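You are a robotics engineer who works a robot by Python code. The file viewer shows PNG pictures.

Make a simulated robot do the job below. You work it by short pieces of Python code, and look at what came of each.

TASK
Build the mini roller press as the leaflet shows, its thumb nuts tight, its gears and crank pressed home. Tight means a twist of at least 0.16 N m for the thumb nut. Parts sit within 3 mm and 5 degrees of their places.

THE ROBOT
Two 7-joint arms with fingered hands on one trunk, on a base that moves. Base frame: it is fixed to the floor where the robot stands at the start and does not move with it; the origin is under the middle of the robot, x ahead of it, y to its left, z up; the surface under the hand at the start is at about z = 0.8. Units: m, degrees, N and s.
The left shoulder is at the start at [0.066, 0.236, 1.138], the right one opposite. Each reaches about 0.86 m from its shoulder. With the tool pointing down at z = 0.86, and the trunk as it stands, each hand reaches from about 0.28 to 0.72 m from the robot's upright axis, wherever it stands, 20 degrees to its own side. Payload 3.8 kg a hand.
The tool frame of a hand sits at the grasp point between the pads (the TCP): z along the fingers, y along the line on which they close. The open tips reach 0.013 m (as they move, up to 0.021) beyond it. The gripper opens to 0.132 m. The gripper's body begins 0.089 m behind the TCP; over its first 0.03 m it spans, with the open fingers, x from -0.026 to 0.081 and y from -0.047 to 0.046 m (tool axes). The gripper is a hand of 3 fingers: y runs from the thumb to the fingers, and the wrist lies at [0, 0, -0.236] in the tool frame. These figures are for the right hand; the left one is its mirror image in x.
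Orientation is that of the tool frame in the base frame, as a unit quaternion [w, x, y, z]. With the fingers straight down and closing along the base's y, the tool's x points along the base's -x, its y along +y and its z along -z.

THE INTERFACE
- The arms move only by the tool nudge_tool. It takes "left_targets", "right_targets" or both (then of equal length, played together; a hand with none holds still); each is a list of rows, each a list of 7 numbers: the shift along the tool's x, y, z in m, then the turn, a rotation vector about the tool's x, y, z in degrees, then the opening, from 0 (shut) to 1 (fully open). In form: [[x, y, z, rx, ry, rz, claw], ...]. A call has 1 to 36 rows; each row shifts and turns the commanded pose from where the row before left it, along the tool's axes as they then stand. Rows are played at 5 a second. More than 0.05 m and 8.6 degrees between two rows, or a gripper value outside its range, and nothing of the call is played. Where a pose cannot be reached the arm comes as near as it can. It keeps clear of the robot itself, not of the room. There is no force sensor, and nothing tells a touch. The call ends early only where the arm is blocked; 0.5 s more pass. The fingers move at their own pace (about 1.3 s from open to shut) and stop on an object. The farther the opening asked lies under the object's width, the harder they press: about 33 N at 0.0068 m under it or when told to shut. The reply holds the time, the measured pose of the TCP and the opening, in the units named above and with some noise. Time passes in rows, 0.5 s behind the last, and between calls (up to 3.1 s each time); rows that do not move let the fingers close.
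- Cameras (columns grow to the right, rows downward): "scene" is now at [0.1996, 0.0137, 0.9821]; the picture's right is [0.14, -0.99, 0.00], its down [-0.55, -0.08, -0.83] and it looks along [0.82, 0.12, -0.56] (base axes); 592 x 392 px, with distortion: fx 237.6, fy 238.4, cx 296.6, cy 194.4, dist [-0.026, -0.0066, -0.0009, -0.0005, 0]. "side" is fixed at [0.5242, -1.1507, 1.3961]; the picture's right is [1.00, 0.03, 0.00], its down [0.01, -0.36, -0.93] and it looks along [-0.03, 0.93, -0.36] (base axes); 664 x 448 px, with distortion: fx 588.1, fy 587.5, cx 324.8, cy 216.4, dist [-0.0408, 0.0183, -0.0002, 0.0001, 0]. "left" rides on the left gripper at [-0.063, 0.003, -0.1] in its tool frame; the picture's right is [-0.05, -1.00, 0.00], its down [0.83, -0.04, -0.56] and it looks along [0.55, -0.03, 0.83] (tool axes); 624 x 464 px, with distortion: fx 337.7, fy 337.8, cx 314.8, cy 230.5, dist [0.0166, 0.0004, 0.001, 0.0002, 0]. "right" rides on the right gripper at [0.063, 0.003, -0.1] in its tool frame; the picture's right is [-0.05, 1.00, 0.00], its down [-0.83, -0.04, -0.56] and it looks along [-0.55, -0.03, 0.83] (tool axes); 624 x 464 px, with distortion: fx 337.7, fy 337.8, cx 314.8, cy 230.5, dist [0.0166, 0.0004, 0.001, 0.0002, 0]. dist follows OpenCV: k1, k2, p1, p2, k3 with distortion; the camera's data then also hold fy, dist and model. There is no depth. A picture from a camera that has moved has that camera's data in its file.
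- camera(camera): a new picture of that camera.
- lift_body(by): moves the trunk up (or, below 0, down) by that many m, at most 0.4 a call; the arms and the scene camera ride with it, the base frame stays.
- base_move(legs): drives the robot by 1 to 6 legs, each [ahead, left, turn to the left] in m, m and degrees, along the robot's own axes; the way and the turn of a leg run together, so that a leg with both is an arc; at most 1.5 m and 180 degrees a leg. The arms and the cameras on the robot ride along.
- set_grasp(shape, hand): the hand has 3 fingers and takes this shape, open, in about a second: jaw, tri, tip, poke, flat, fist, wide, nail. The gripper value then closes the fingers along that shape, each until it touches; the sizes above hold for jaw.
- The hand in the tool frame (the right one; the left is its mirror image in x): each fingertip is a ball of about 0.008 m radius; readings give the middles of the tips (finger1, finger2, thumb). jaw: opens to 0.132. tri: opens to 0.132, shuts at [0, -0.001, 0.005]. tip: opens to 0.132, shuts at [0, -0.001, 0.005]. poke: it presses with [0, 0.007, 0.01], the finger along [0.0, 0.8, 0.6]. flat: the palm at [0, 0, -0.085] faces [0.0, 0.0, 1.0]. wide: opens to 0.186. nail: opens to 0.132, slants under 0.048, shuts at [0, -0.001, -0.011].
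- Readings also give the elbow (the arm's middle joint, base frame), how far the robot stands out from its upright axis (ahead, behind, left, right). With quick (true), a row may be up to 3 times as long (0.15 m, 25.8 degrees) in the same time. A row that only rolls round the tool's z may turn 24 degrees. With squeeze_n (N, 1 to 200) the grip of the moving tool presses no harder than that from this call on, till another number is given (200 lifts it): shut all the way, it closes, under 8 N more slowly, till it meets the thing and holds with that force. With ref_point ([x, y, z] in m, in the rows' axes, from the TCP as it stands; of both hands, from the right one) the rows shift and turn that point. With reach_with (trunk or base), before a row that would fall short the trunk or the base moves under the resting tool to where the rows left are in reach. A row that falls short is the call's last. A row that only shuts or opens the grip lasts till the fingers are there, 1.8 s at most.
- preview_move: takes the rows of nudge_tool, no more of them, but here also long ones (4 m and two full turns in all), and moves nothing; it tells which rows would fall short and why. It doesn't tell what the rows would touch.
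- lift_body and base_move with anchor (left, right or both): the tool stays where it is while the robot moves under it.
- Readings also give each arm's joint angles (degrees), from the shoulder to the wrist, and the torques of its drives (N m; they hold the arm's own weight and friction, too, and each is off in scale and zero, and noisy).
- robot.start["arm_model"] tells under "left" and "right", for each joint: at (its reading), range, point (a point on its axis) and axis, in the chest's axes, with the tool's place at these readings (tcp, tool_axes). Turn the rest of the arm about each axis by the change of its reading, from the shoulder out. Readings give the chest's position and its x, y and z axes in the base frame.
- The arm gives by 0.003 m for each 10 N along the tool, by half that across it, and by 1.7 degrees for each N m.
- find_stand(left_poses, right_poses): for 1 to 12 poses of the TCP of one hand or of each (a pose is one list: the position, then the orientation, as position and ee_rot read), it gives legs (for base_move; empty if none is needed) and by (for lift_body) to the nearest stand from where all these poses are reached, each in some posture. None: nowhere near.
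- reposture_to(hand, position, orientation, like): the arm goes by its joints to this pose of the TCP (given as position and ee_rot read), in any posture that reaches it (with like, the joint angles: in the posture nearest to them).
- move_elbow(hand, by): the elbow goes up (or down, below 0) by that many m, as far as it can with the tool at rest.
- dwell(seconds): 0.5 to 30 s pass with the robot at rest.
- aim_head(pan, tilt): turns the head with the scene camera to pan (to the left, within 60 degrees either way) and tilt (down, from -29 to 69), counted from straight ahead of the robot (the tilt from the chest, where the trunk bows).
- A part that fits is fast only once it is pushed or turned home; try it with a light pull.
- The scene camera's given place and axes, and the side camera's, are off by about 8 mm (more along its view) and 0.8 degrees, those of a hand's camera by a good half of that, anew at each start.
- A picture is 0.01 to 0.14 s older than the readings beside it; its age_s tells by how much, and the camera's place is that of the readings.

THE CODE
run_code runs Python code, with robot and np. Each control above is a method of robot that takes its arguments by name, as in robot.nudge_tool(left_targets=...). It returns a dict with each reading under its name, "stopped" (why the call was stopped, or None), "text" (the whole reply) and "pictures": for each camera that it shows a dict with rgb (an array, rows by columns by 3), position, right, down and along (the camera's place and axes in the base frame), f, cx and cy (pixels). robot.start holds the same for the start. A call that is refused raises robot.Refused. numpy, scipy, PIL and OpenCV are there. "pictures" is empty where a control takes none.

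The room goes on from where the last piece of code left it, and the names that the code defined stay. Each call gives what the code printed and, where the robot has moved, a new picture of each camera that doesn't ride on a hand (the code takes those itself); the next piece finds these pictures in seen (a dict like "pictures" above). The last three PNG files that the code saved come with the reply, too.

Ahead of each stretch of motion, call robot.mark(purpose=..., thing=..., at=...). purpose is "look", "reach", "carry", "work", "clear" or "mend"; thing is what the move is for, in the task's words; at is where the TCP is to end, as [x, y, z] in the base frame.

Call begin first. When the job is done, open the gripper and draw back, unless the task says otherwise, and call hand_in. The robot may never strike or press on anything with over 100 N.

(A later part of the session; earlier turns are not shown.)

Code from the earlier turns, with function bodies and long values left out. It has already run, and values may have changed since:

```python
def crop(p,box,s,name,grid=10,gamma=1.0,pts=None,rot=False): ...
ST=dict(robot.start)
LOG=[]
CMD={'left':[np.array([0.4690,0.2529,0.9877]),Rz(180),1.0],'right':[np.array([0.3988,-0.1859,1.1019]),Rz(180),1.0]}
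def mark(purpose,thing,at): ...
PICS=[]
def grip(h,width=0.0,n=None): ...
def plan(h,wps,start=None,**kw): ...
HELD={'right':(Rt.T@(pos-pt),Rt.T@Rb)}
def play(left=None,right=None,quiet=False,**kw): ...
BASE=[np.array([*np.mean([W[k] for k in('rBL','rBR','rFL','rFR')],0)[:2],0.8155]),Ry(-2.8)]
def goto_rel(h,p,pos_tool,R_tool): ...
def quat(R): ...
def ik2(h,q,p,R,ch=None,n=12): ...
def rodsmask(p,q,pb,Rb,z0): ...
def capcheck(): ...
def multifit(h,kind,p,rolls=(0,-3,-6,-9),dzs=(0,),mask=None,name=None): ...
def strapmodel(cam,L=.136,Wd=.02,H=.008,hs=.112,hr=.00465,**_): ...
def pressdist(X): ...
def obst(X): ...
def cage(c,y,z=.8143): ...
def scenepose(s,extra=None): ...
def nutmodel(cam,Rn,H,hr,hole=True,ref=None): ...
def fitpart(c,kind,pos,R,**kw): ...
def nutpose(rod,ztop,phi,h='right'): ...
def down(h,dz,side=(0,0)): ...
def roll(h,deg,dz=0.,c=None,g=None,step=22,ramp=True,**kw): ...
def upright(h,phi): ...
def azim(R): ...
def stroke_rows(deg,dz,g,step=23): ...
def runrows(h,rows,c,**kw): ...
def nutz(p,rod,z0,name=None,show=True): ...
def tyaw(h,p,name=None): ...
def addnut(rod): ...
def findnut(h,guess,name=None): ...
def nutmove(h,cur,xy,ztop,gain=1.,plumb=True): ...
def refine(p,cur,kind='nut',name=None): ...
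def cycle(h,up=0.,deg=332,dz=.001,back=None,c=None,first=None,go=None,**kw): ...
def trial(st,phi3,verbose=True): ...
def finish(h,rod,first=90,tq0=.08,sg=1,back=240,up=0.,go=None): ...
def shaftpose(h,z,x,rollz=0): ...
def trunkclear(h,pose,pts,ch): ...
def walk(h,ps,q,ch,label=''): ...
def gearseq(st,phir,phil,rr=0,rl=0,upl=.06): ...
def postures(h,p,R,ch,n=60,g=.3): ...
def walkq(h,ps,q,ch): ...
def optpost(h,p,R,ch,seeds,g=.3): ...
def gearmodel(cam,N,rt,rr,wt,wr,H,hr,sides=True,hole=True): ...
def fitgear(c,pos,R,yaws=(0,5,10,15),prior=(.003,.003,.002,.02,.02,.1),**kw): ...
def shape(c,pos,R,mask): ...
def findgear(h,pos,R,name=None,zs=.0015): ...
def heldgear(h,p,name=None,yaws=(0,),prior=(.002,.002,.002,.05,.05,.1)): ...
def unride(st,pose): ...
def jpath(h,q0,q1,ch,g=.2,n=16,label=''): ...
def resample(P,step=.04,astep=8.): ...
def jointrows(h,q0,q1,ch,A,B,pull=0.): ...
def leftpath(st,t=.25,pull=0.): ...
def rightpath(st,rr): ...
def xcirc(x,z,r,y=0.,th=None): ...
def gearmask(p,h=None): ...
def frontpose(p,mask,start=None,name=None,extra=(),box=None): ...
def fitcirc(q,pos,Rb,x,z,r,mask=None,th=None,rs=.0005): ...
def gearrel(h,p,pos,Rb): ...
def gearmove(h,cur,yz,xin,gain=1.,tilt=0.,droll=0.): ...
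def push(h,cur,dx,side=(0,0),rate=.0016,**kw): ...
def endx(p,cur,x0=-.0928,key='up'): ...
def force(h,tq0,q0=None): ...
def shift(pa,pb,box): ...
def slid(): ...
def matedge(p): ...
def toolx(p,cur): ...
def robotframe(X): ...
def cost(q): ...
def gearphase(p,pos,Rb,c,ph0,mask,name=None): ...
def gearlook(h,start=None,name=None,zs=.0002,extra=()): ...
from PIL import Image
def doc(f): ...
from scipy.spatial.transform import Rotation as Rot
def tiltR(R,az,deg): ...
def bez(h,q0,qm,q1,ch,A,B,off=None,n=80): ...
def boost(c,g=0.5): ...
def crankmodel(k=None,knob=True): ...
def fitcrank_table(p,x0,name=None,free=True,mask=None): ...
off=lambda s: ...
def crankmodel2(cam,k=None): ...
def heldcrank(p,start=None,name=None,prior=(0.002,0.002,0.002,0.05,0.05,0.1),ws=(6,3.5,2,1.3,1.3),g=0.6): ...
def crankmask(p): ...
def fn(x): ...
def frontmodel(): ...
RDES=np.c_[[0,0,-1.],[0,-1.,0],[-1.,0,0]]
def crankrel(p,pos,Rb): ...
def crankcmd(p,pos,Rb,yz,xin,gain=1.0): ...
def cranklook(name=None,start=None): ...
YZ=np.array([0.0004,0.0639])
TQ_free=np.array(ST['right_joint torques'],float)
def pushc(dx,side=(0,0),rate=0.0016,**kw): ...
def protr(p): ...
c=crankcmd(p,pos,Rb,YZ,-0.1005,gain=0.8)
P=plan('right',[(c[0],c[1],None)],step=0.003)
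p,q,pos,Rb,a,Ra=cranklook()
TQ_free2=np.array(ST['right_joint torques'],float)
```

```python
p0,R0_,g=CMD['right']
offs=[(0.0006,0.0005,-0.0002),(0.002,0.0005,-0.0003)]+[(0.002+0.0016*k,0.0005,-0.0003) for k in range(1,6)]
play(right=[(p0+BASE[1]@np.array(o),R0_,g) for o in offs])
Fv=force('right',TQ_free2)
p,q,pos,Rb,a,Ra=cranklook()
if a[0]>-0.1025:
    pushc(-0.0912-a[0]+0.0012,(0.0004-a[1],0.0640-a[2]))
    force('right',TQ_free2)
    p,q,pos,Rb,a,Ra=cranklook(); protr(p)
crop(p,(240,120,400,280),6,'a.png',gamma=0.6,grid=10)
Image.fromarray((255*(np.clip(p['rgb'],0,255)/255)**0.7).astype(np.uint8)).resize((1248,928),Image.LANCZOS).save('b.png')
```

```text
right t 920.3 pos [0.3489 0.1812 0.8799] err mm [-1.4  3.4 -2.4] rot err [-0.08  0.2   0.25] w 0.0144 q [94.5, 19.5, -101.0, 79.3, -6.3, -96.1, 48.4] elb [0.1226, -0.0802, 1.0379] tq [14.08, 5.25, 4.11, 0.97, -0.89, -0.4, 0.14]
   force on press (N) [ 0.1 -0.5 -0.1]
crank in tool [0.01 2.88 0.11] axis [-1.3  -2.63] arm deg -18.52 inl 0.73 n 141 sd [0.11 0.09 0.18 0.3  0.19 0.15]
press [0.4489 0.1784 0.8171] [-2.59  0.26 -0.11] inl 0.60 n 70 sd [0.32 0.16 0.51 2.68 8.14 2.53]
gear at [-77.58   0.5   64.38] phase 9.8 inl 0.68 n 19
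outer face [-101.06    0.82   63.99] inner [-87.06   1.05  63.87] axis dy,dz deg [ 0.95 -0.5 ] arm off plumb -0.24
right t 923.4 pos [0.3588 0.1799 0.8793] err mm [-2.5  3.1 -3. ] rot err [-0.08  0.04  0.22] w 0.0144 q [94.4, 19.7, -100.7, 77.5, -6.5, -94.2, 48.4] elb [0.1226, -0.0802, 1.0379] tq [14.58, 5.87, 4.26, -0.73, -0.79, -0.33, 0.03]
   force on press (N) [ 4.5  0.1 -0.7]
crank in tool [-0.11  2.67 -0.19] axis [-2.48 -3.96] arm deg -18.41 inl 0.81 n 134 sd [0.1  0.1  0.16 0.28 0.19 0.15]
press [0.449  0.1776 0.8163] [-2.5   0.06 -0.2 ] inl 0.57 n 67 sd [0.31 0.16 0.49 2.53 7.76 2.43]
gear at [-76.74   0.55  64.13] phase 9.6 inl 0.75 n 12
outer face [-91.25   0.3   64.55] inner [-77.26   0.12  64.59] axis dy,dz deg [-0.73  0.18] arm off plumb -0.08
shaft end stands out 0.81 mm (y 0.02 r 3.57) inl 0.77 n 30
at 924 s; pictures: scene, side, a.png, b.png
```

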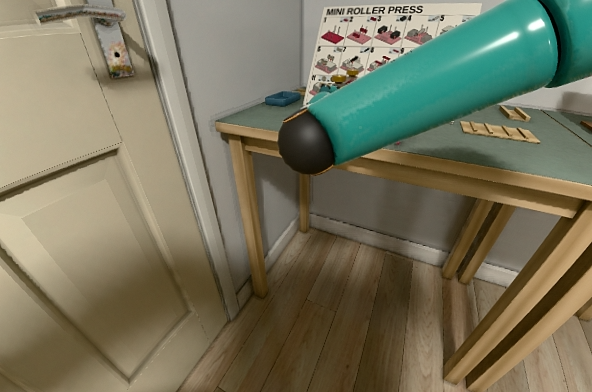

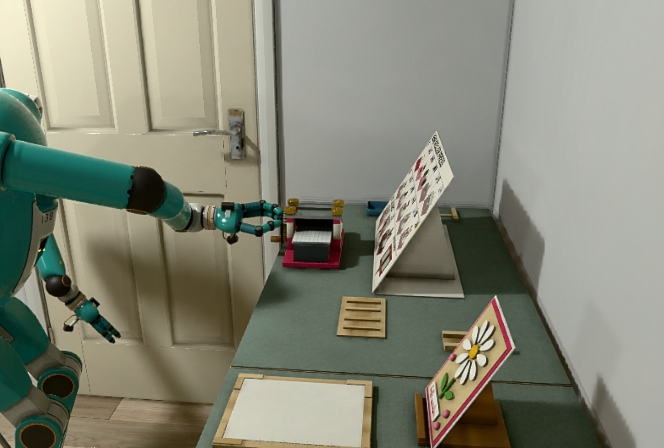

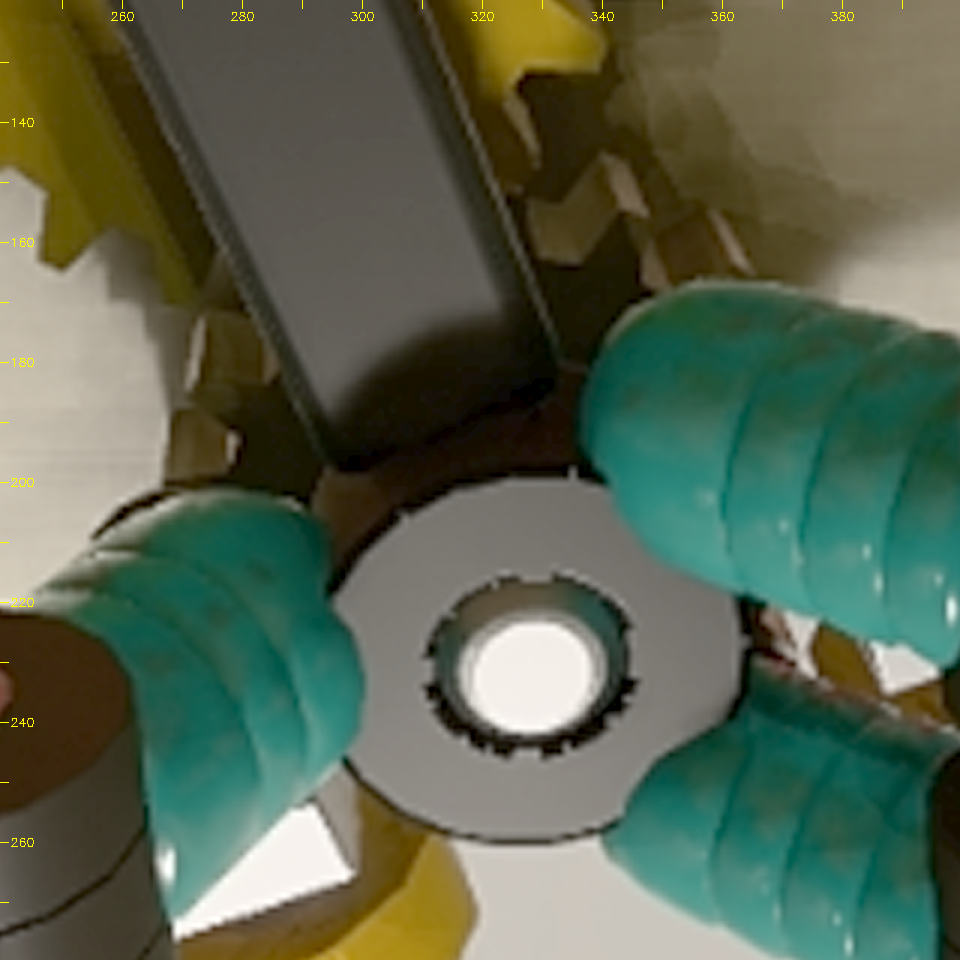

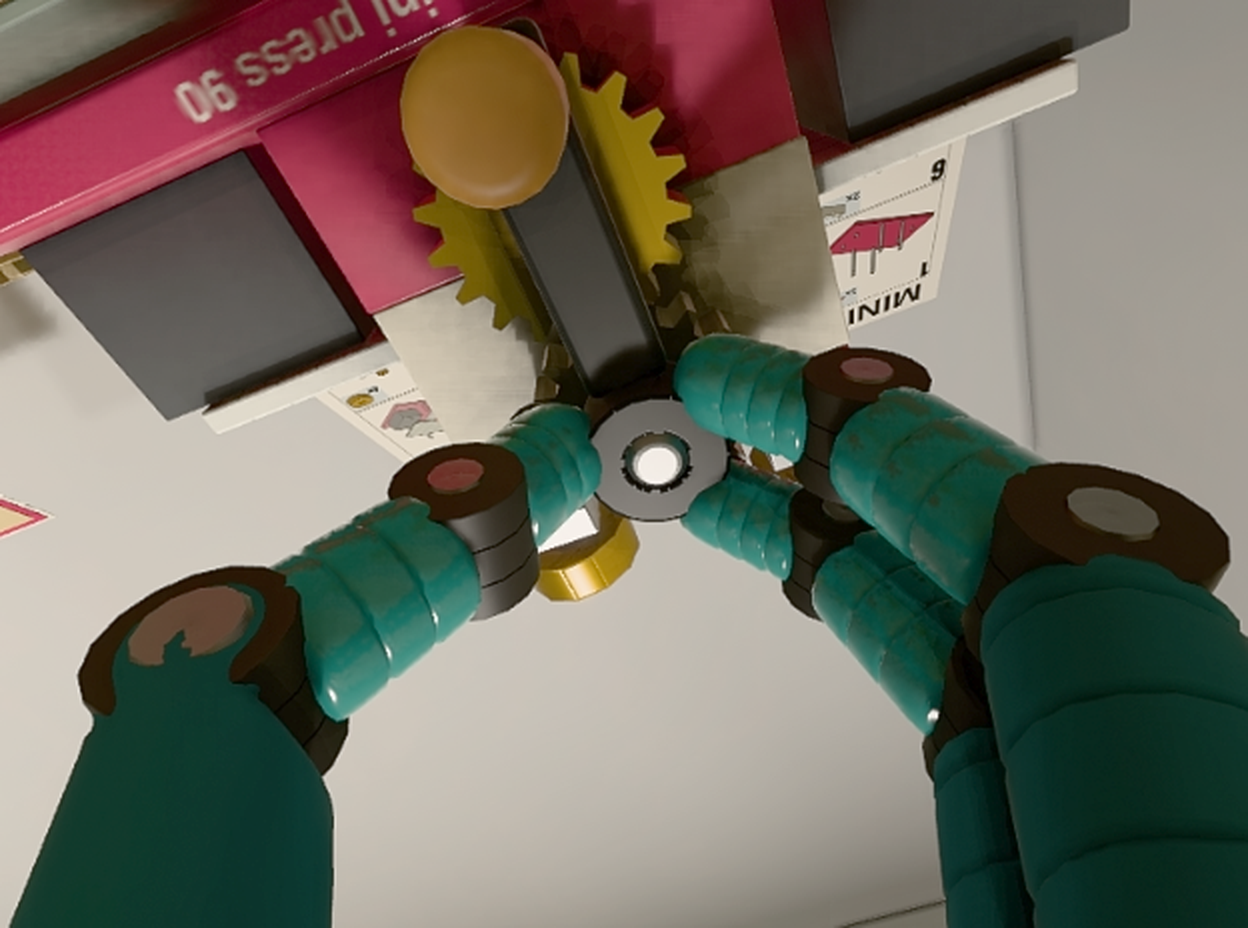

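```python
aa=np.radians(-17.5)
hRd=np.c_[[np.cos(aa),np.sin(aa),0],[np.sin(aa),-np.cos(aa),0],[0,0,-1.]]; hpd=np.array([0,0.0023,0.003])
Rtool=Rb@RDES@hRd.T; ptool=pos+Rb@np.array([-0.09125,0.0004,0.0640])-Rtool@hpd
c=goto_rel('right',p,ptool,Rtool); c=(c[0]-BASE[1][:,0]*0.0011,c[1])
p0,R0_,g=CMD['right']
print(BASE[1].T@(c[0]-p0), np.degrees(Rot.from_matrix(c[1]@R0_.T).as_rotvec()))
p1=p0-BASE[1][:,0]*0.0012; go=0.024/0.132
dR=Rot.from_matrix(c[1]@R0_.T).as_rotvec()
P=[(p1,R0_,0.0),(p1,R0_,go)]+[(p1+(c[0]-p1)*s,Rot.from_rotvec(dR*s).as_matrix()@R0_,go) for s in (0.35,0.7,1.0)]
play(right=P)
HELD['right']=(hpd,hRd)
p,q,pos,Rb,a,Ra=cranklook(); protr(p)
crop(p,(240,120,400,280),6,'a.png',gamma=0.6,grid=10)
print(ST['right_fingertips'])
```

```text
[-0.0044  0.0004 -0.0003] [-0.8343 -0.9391 -3.8   ]
right t 925.5 pos [0.3558 0.1821 0.8786] err mm [-1.1  4.7 -3.4] rot err [-0.34  0.1   0.36] w 0.024 q [94.0, 16.5, -99.9, 73.6, -5.5, -97.2, 46.9] elb [0.1159, -0.0672, 1.0291] tq [14.02, 4.97, 3.73, 0.53, -0.91, -0.38, 0.07]
crank in tool [-0.25  1.95  2.75] axis [-0.92 -1.  ] arm deg -17.72 inl 0.74 n 172 sd [0.1  0.07 0.17 0.28 0.19 0.12]
press [0.4492 0.1791 0.8157] [-2.46  0.2  -0.27] inl 0.63 n 67 sd [0.36 0.2  0.49 2.5  7.71 2.72]
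gear at [-76.5    0.3   63.91] phase 10.0 inl 0.87 n 23
outer face [-90.75   0.08  64.71] inner [-76.76  -0.25  64.84] axis dy,dz deg [-1.34  0.57] arm off plumb -0.32
shaft end stands out 0.88 mm (y -0.03 r 3.57) inl 0.80 n 30
[[0.0117, 0.0202, 0.0051], [-0.0115, 0.0203, 0.0047], [0.0002, -0.0203, 0.0044]]
at 926 s; pictures: scene, side, a.png
```

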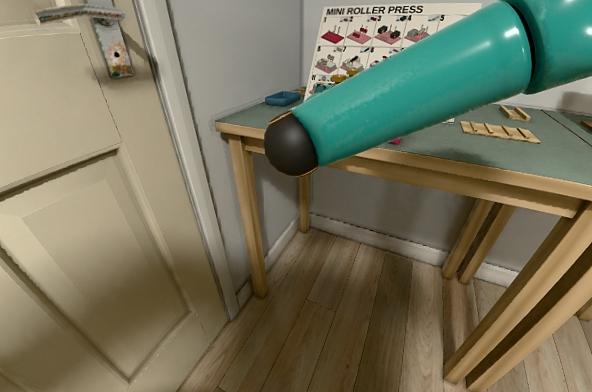

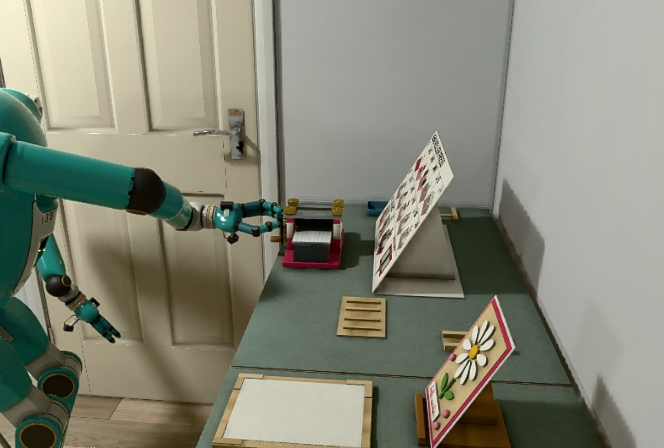

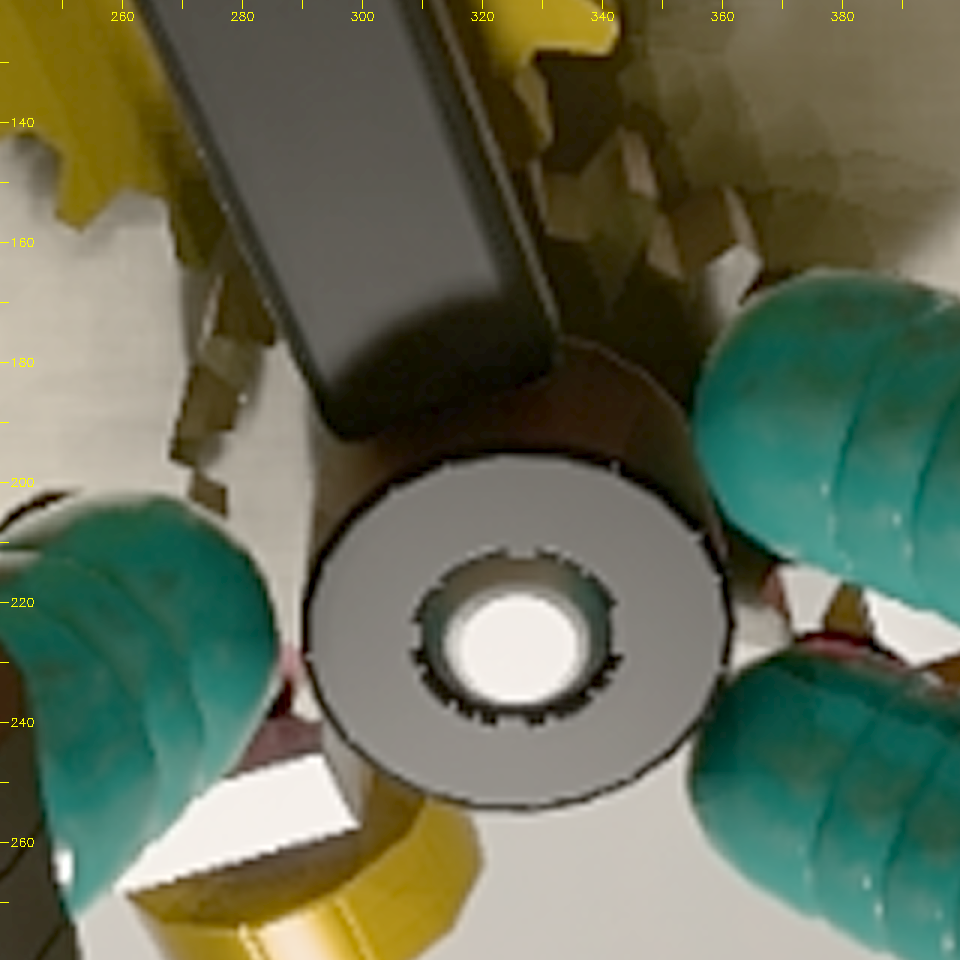

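```python
TQ_free3=np.array(ST['right_joint torques'],float)
grip('right',0.0,35)
C_rest=CMD['right'][0].copy()
pushc(0.0075,(-0.0006,0.0002),rate=0.00125)
force('right',TQ_free3)
p,q,pos,Rb,a,Ra=cranklook(); protr(p); slid()
crop(p,(240,120,400,280),6,'a.png',gamma=0.6,grid=10)
```

```text
width 0.0177 tips [[0.0119, 0.0128, 0.0042], [-0.0127, 0.0138, 0.0039], [0.0002, -0.0139, 0.0016]]
right t 928.0 pos [0.3572 0.1808 0.8784] err mm [-7.2  4.3 -3.8] rot err [-0.17  0.23  0.54] w 0.0176 q [93.9, 16.7, -99.9, 73.2, -5.7, -96.3, 47.0] elb [0.1163, -0.0683, 1.0307] tq [14.95, 8.41, 4.2, -3.33, -0.81, -0.14, 0.05]
   force on press (N) [11.7  1.  -1. ]
crank in tool [-0.56  2.82  0.71] axis [-0.82 -0.5 ] arm deg -19.37 inl 0.72 n 141 sd [0.11 0.12 0.18 0.33 0.2  0.17]
press [0.4495 0.1798 0.8159] [-2.51  0.16 -0.2 ] inl 0.51 n 67 sd [0.31 0.17 0.48 2.59 7.69 2.51]
gear at [-76.64   0.39  63.86] phase 9.3 inl 0.69 n 13
outer face [-90.74   1.    64.74] inner [-76.74   0.9   64.87] axis dy,dz deg [-0.42  0.56] arm off plumb -1.96
shaft end stands out 0.78 mm (y 0.23 r 3.59) inl 0.73 n 30
   base slid (mm, x) 0.02 image dy -0.34
at 928 s; pictures: scene, side, a.png
```

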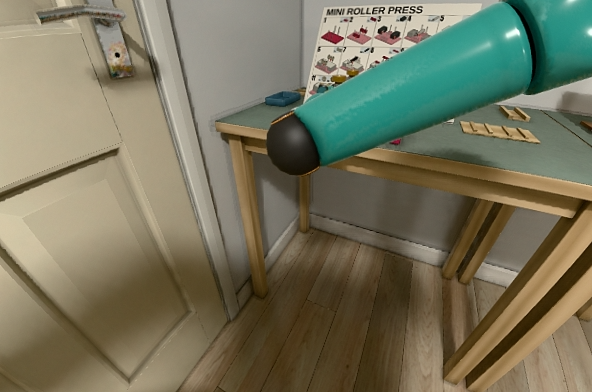

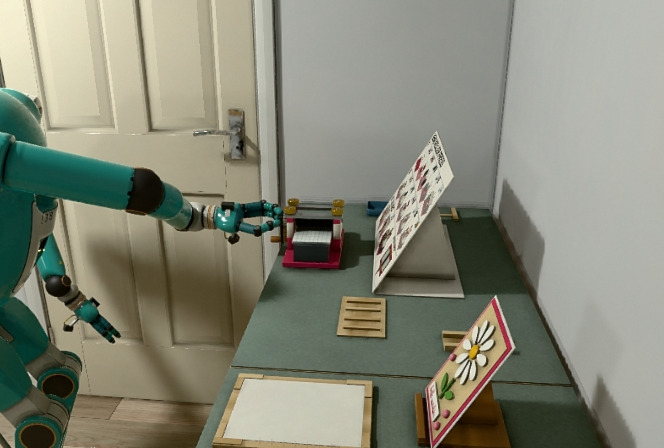

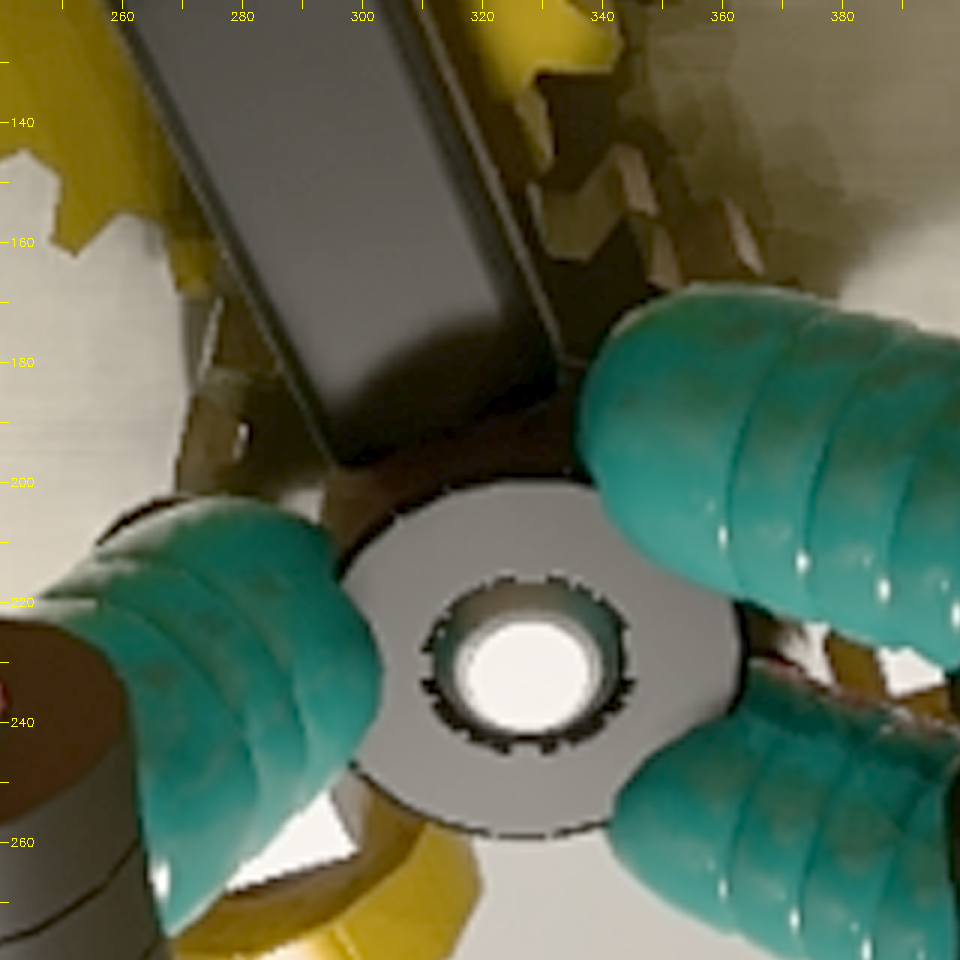

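```python
pushc(0.004,rate=0.001)
force('right',TQ_free3)
print(ST['right_fingertips'])
p,q,pos,Rb,a,Ra=cranklook(); protr(p); slid()
crop(p,(240,120,400,280),6,'a.png',gamma=0.6,grid=10)
Image.fromarray((255*(np.clip(p['rgb'],0,255)/255)**0.7).astype(np.uint8)).resize((1248,928),Image.LANCZOS).save('b.png')
```

```text
right t 929.1 pos [0.3576 0.1809 0.8792] err mm [-10.8   4.6  -3. ] rot err [-0.08  0.16  0.45] w 0.0179 q [93.8, 16.7, -99.8, 72.9, -5.8, -96.0, 47.0] elb [0.1155, -0.0678, 1.0307] tq [15.55, 11.16, 4.62, -5.65, -0.81, 0.07, 0.08]
   force on press (N) [19.7  1.8 -1.5]
[[0.0119, 0.0128, 0.0042], [-0.0127, 0.0138, 0.0039], [0.0002, -0.0139, 0.0016]]
crank in tool [-0.62  2.66  0.12] axis [-1.27 -1.98] arm deg -19.68 inl 0.69 n 140 sd [0.1  0.11 0.17 0.31 0.18 0.15]
press [0.4496 0.1797 0.816 ] [-2.54  0.02 -0.23] inl 0.50 n 68 sd [0.29 0.16 0.49 2.6  7.81 2.41]
gear at [-76.6    0.52  63.85] phase 9.6 inl 0.62 n 13
outer face [-90.78   1.12  64.73] inner [-76.79   0.67  64.83] axis dy,dz deg [-1.84  0.4 ] arm off plumb -2.22
shaft end stands out 0.13 mm (y 0.10 r 3.89) inl 1.00 n 30
   base slid (mm, x) -0.03 image dy -0.34
at 929 s; pictures: scene, side, a.png, b.png
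```

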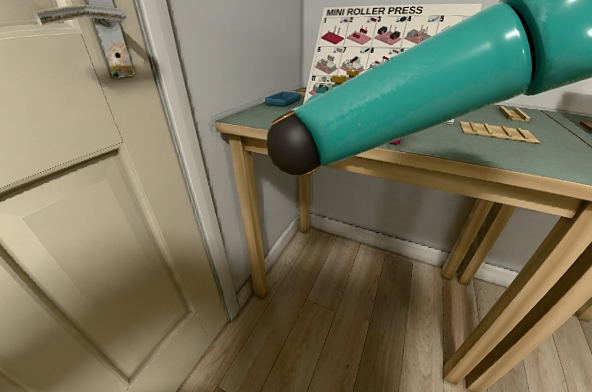

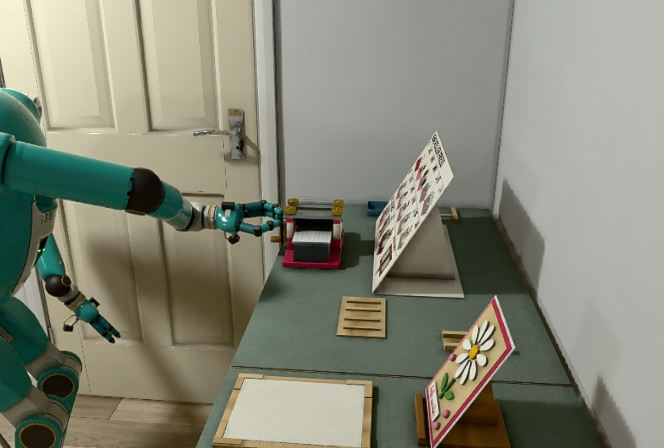

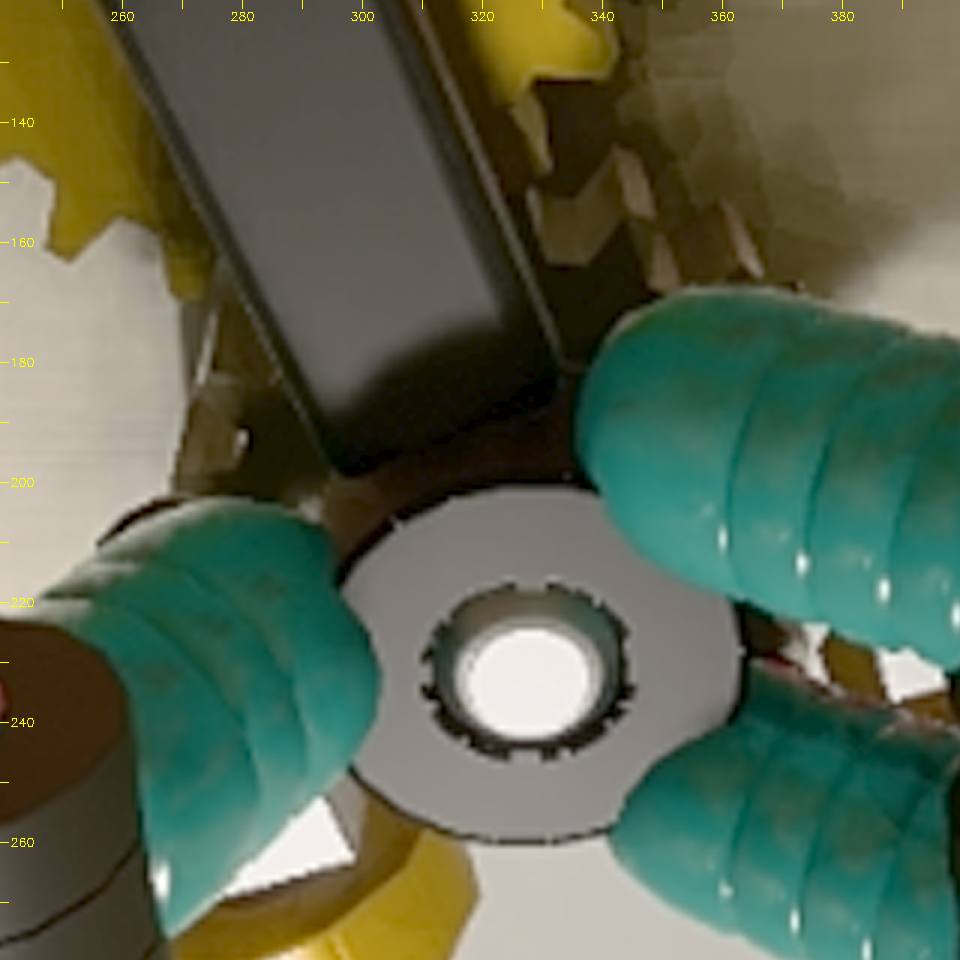

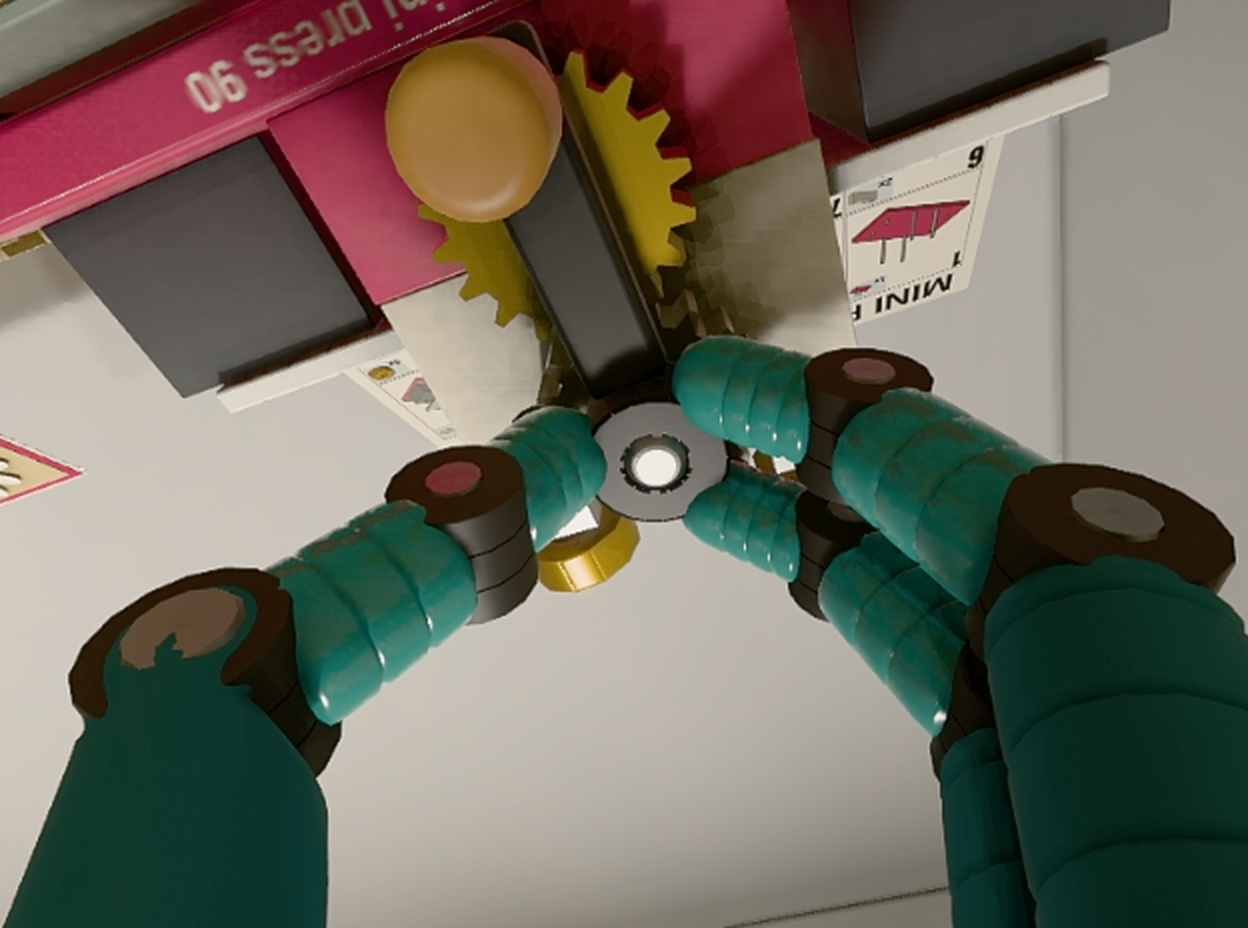

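```python
pushc(0.003,rate=0.001)
force('right',TQ_free3)
p,q,pos,Rb,a,Ra=cranklook(); protr(p); s_=slid(); PK5=p
crop(p,(240,120,400,280),6,'a.png',gamma=0.6,grid=10)
print(BASE[1].T@(CMD['right'][0]-C_rest))
```

```text
right t 929.9 pos [0.3581 0.1812 0.8792] err mm [-13.3   5.   -3. ] rot err [-0.08  0.16  0.45] w 0.0181 q [93.8, 16.6, -99.7, 72.6, -5.8, -95.7, 46.9] elb [0.1146, -0.0672, 1.0297] tq [16.1, 12.98, 4.48, -7.46, -0.88, 0.29, 0.06]
   force on press (N) [25.7  2.8 -1.9]
crank in tool [-0.65  2.48 -0.27] axis [-1.3  -2.17] arm deg -19.76 inl 0.73 n 141 sd [0.09 0.11 0.16 0.29 0.17 0.15]
press [0.4497 0.1792 0.8167] [-2.66  0.03 -0.11] inl 0.53 n 68 sd [0.28 0.15 0.49 2.57 7.82 2.11]
gear at [-76.58   0.43  63.82] phase 10.6 inl 0.67 n 12
outer face [-91.17   1.53  64.57] inner [-77.18   1.05  64.7 ] axis dy,dz deg [-1.95  0.51] arm off plumb -2.37
shaft end stands out 0.23 mm (y 0.05 r 3.88) inl 0.97 n 30
   base slid (mm, x) 0.02 image dy -0.33
[ 0.0145 -0.0006  0.0002]
at 932 s; pictures: scene, side, a.png
```

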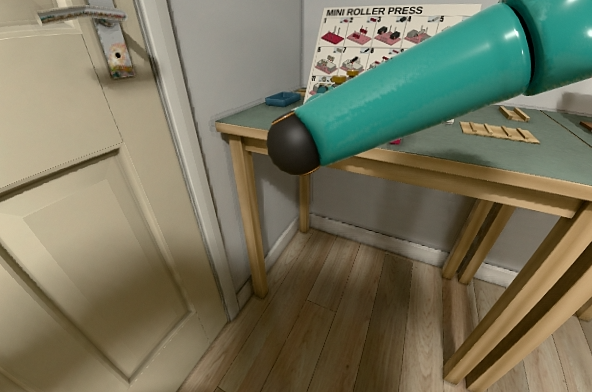

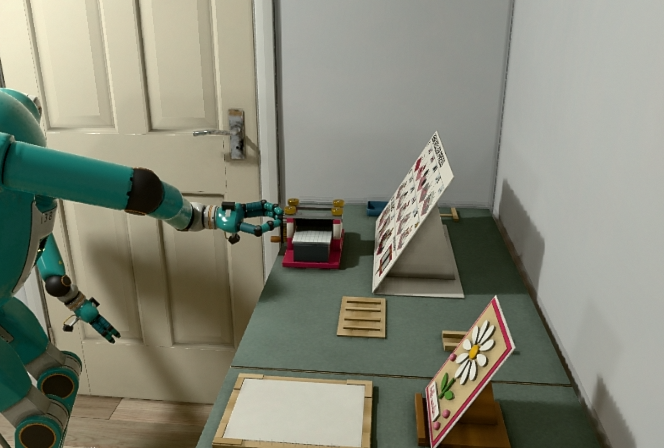

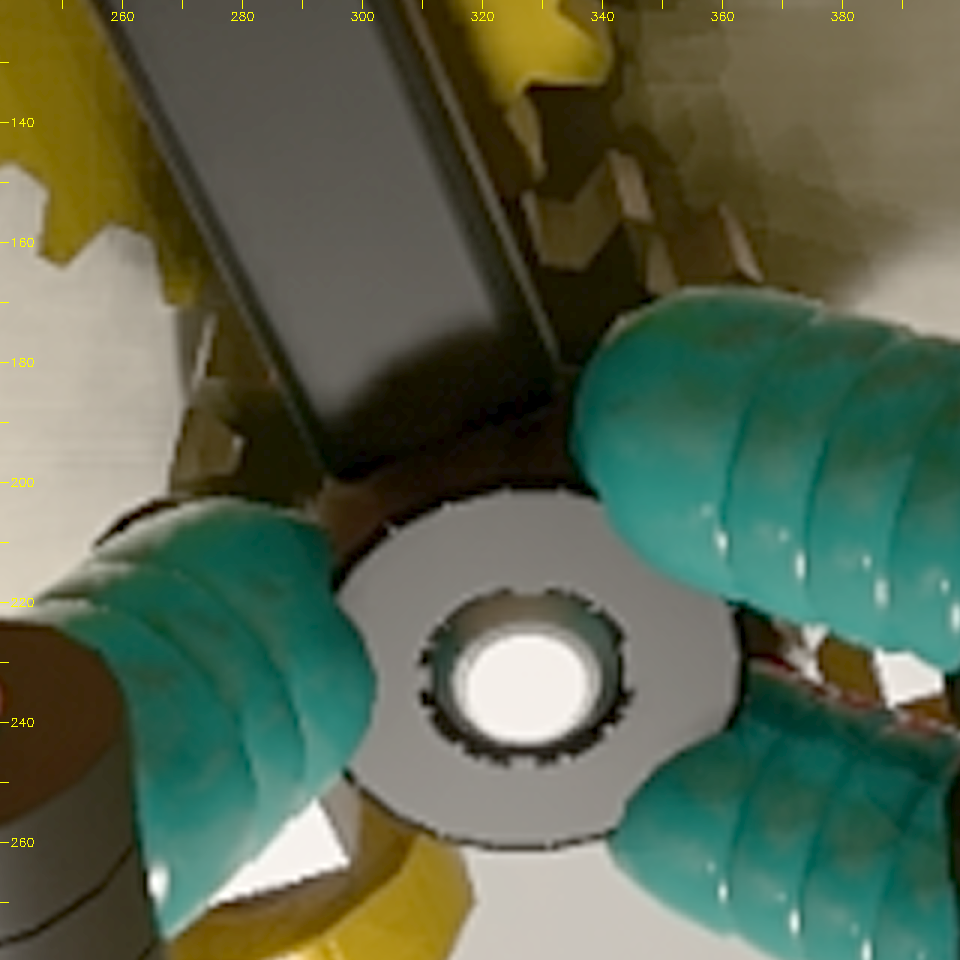

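```python
pushc(-0.0222,rate=0.0025)
force('right',TQ_free3)
p,q,pos,Rb,a,Ra=cranklook(); protr(p); s_=slid(); PK6=p
print(ST['right_fingertips'])
crop(p,(240,120,400,280),6,'a.png',gamma=0.6,grid=10)
Image.fromarray((255*(np.clip(p['rgb'],0,255)/255)**0.7).astype(np.uint8)).resize((1248,928),Image.LANCZOS).save('b.png')
```

```text
right t 937.3 pos [0.3486 0.1811 0.8794] err mm [-0.6  3.9 -2.8] rot err [-0.27  0.19  0.29] w 0.0177 q [94.0, 16.5, -100.4, 75.1, -5.2, -98.6, 47.2] elb [0.1155, -0.0667, 1.0301] tq [14.43, 3.87, 4.11, 0.35, -0.92, -0.34, 0.02]
   force on press (N) [-0.4  0.4  0.1]
crank in tool [-0.64  3.08  1.35] axis [-0.43 -3.48] arm deg -20.22 inl 0.76 n 141 sd [0.11 0.1  0.18 0.3  0.16 0.14]
press [0.4491 0.1793 0.816 ] [-2.39 -0.03 -0.34] inl 0.59 n 70 sd [0.33 0.17 0.5  2.63 8.07 2.71]
gear at [-76.4    0.2   63.65] phase 4.2 inl 0.57 n 28
outer face [-99.99   0.45  64.77] inner [-86.02  -0.43  64.56] axis dy,dz deg [-3.59 -0.85] arm off plumb -2.78
shaft end stands out 0.14 mm (y 0.17 r 3.60) inl 0.33 n 30
   base slid (mm, x) 0.02 image dy -0.34
[[0.0119, 0.0128, 0.0042], [-0.0127, 0.0138, 0.0039], [0.0002, -0.0139, 0.0016]]
at 937 s; pictures: scene, side, a.png, b.png
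```

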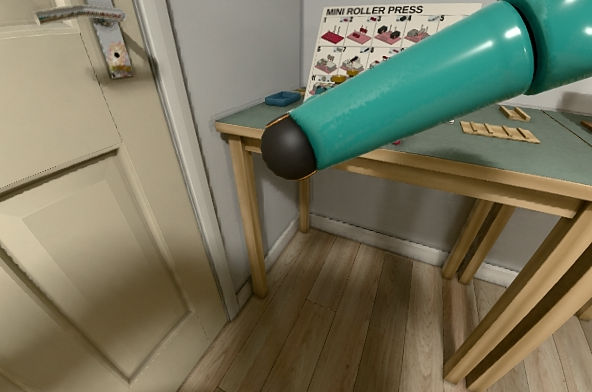

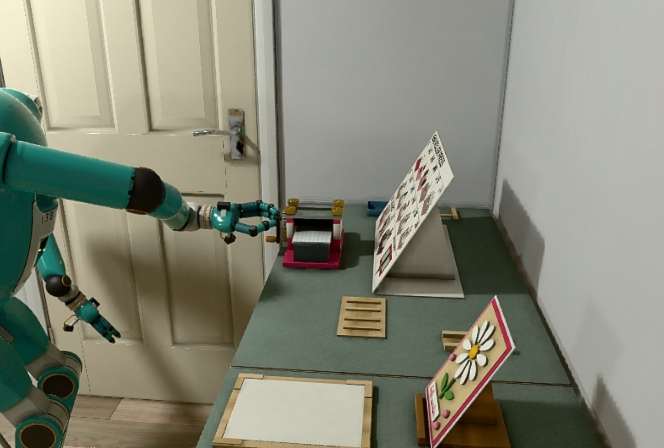

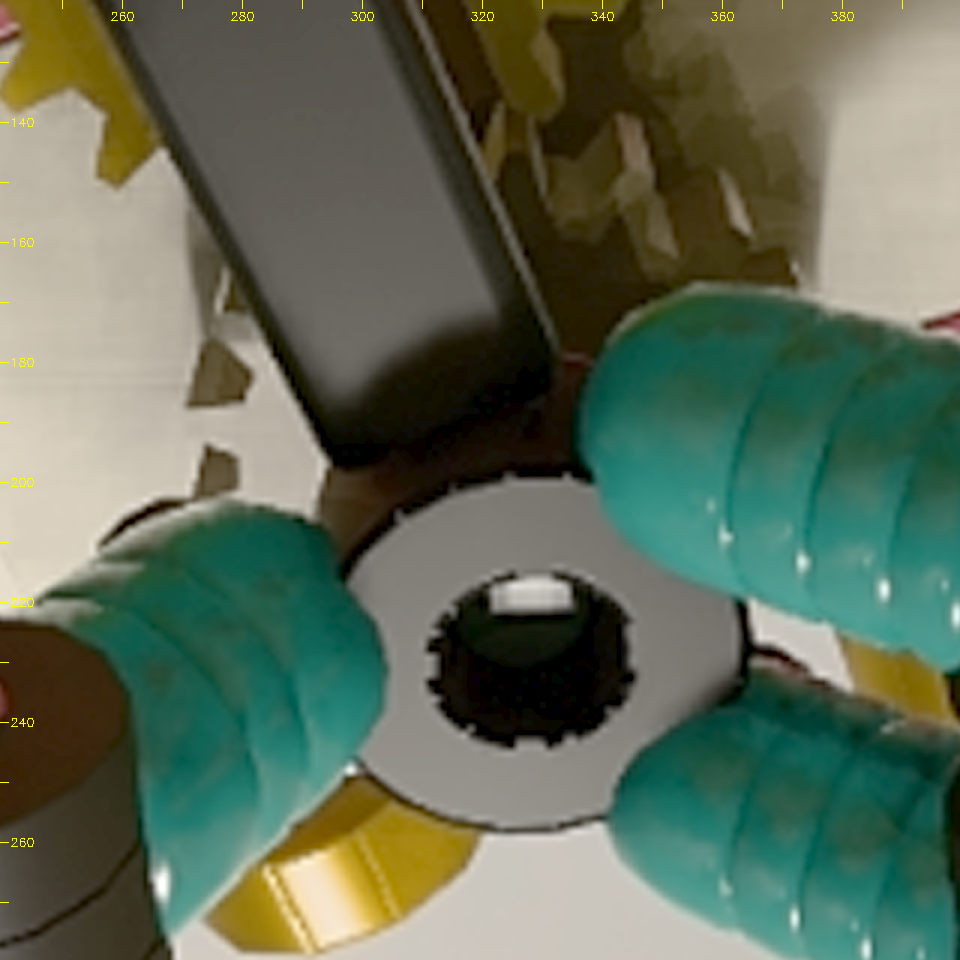

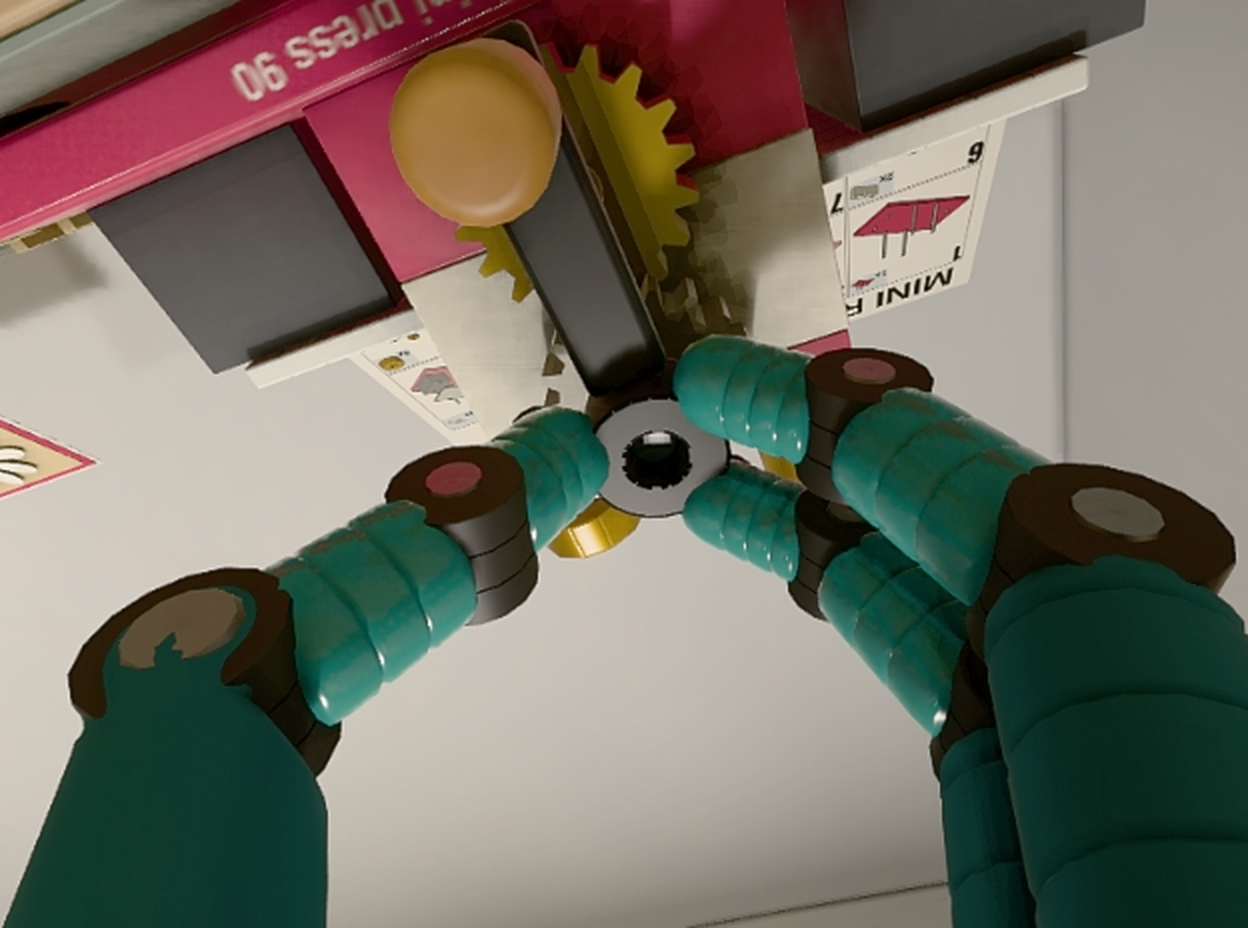

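```python
print([(i,pp['cam'],round(pp['t'],1)) for i,pp in enumerate(PICS) if pp.get('t',0)>770 and pp.get('t',0)<869 and pp['cam'] in('left','right')])
print(type(LOG),len(LOG)); print(LOG[-1] if not isinstance(LOG[-1],dict) else list(LOG[-1].keys()))
```

```text
[(337, 'left', 774.8), (338, 'left', 776.2), (339, 'left', 777.4), (340, 'left', 782.3), (341, 'left', 783.1), (342, 'left', 785.1), (343, 'left', 786.7), (344, 'left', 790.7), (345, 'left', 792.5), (346, 'left', 794.0), (348, 'left', 798.6), (350, 'left', 800.7), (352, 'left', 803.4), (353, 'left', 807.6), (354, 'left', 811.7), (357, 'left', 821.0), (358, 'left', 825.7), (360, 'left', 831.3), (361, 'right', 845.0), (362, 'right', 846.2), (363, 'right', 847.6), (364, 'right', 849.1), (365, 'right', 851.4), (367, 'right', 857.9), (368, 'right', 859.6), (369, 'right', 861.4), (370, 'right', 865.6), (371, 'right', 868.0)]
<class 'list'> 340
['stopped', 'text', 'time', 'left_position', 'left_ee_rot', 'left_width', 'left_shape', 'left_fingertips', 'left_joint angles', 'left_joint torques', 'left_elbow', 'right_position', 'right_ee_rot', 'right_width', 'right_shape', 'right_fingertips', 'right_joint angles', 'right_joint torques', 'right_elbow', "right joints allow a turn about the tool's z of", 'trunk travel left (down, up)', 'robot x, y, heading', 'stands out', 'chest position', 'chest axes', 'head pan, tilt']
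at 937 s; pictures: none, as the robot has not moved
```

```python
from PIL import ImageDraw
def sheet(ids,box,s,name,gam=0.8,cols=4):
    w,h=(box[2]-box[0])*s,(box[3]-box[1])*s
    im=Image.new('RGB',(w*cols,h*((len(ids)+cols-1)//cols)))
    for k,i in enumerate(ids):
        a=Image.fromarray((255*(np.clip(PICS[i]['rgb'],0,255)/255)**gam).astype(np.uint8)).crop(box).resize((w,h),Image.LANCZOS)
        ImageDraw.Draw(a).text((4,4),'%d t=%.1f'%(i,PICS[i]['t']),fill=(255,0,0))
        im.paste(a,((k%cols)*w,(k//cols)*h))
    im.save(name)
sheet([363,364,365,367,368,369,370,371],(270,170,380,280),3,'a.png')
sheet([343,344,345,346,348,350,352,353,354,357,358,360],(250,170,360,280),3,'b.png')
for r in LOG:
    t=r.get('time',0)
    if 780<t<832: print('L %.1f'%t,np.round(BASE[1].T@(np.array(r['left_position'])-BASE[0])*1000,1),np.round(r['left_joint torques'],1),r['left_width'])
    if 844<t<869: print('R %.1f'%t,np.round(BASE[1].T@(np.array(r['right_position'])-BASE[0])*1000,1),np.round(r['right_joint torques'],1),r['right_width'])
```

```text
L 782.3 [-90.    0.5  61.7] [13.5  2.7  5.7  3.6 -0.8  0.2 -0.2] 0.026
L 783.1 [-87.7   1.9  62.2] [14.3  2.9  6.4  4.2 -1.   0.  -0.3] 0.0265
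L 785.1 [-84.    0.6  62. ] [13.9  2.5  5.9  3.7 -0.9  0.1 -0.2] 0.0265
L 786.7 [-82.1   1.1  62.3] [14.2  2.8  6.1  3.4 -0.9  0.1 -0.2] 0.0265
L 790.7 [-79.9   1.2  62.1] [14.9  2.5  6.5  3.5 -1.   0.2 -0.2] 0.0266
L 792.5 [-79.9   0.4  62. ] [16.1  3.1  7.3  3.5 -1.1  0.  -0.2] 0.0269
L 794.0 [-79.5   0.1  61.9] [17.   2.8  7.6  3.  -1.1  0.2 -0.2] 0.027
L 798.6 [-77.1   0.4  62.8] [17.   3.1  7.9  2.9 -1.1  0.1 -0.2] 0.0271
L 800.7 [-76.6   0.6  62.7] [18.2  3.6  8.7  1.9 -0.9  0.2 -0.2] 0.0273
L 803.4 [-80.6   0.7  61. ] [14.4  2.6  6.2  4.1 -1.1  0.1 -0.3] 0.0267
L 807.6 [-81.6   0.8  63.6] [14.2  2.4  5.5  4.1 -1.1  0.1 -0.2] 0.0266
L 811.7 [-82.9   1.6  63.1] [13.6  2.2  5.4  4.3 -1.1  0.2 -0.2] 0.0266
L 821.0 [-79.9   1.4  62.9] [16.4  3.3  7.1  3.5 -1.1  0.2 -0.3] 0.0274
L 825.7 [-84.2   1.8  61. ] [12.4  1.9  4.9  4.4 -1.2  0.2 -0.2] 0.0268
L 831.3 [-80.3  -0.4  62. ] [16.6  2.2  7.2  3.6 -1.1  0.4 -0.2] 0.0268
R 845.0 [-115.6    3.5   25.8] [14.4  3.5  3.7  1.2 -1.1 -0.5  0.1] 0.0273
R 846.2 [-95.6   0.6  25.4] [14.9  4.2  3.6  0.8 -1.  -0.5  0. ] 0.0292
R 847.6 [-87.6  -0.3  25.4] [15.3  4.2  3.7  0.9 -1.1 -0.6  0. ] 0.0294
R 849.1 [-79.2   1.5  25.3] [15.1  4.8  3.7 -1.5 -1.1 -0.2  0.1] 0.0299
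R 851.4 [-77.7   0.   25.6] [15.5  7.7  4.1 -3.4 -1.   0.4  0.1] 0.0293
R 856.6 [-77.4   0.2  25.6] [16.4  8.   3.9 -3.8 -1.1  0.6  0.1] 0.0291
R 857.9 [-81.8  -0.4  25.3] [13.9  2.6  3.4  1.1 -0.9 -0.5  0.1] 0.0282
R 859.6 [-80.5  -0.   23.6] [13.   2.   2.9  1.9 -0.7 -0.3  0.1] 0.0282
R 861.4 [-82.4  -0.8  25.3] [13.9  2.1  3.2  2.4 -0.8 -0.4  0.1] 0.0284
R 865.6 [-86.1   0.1  24.1] [13.9  5.5  3.1 -0.6 -0.6 -1.   0. ] 0.0245
R 868.0 [-122.7   -0.5   25.4] [14.5  2.8  3.8  0.7 -0.8 -0.4  0.1] 0.0505
at 937 s; pictures: a.png, b.png
```

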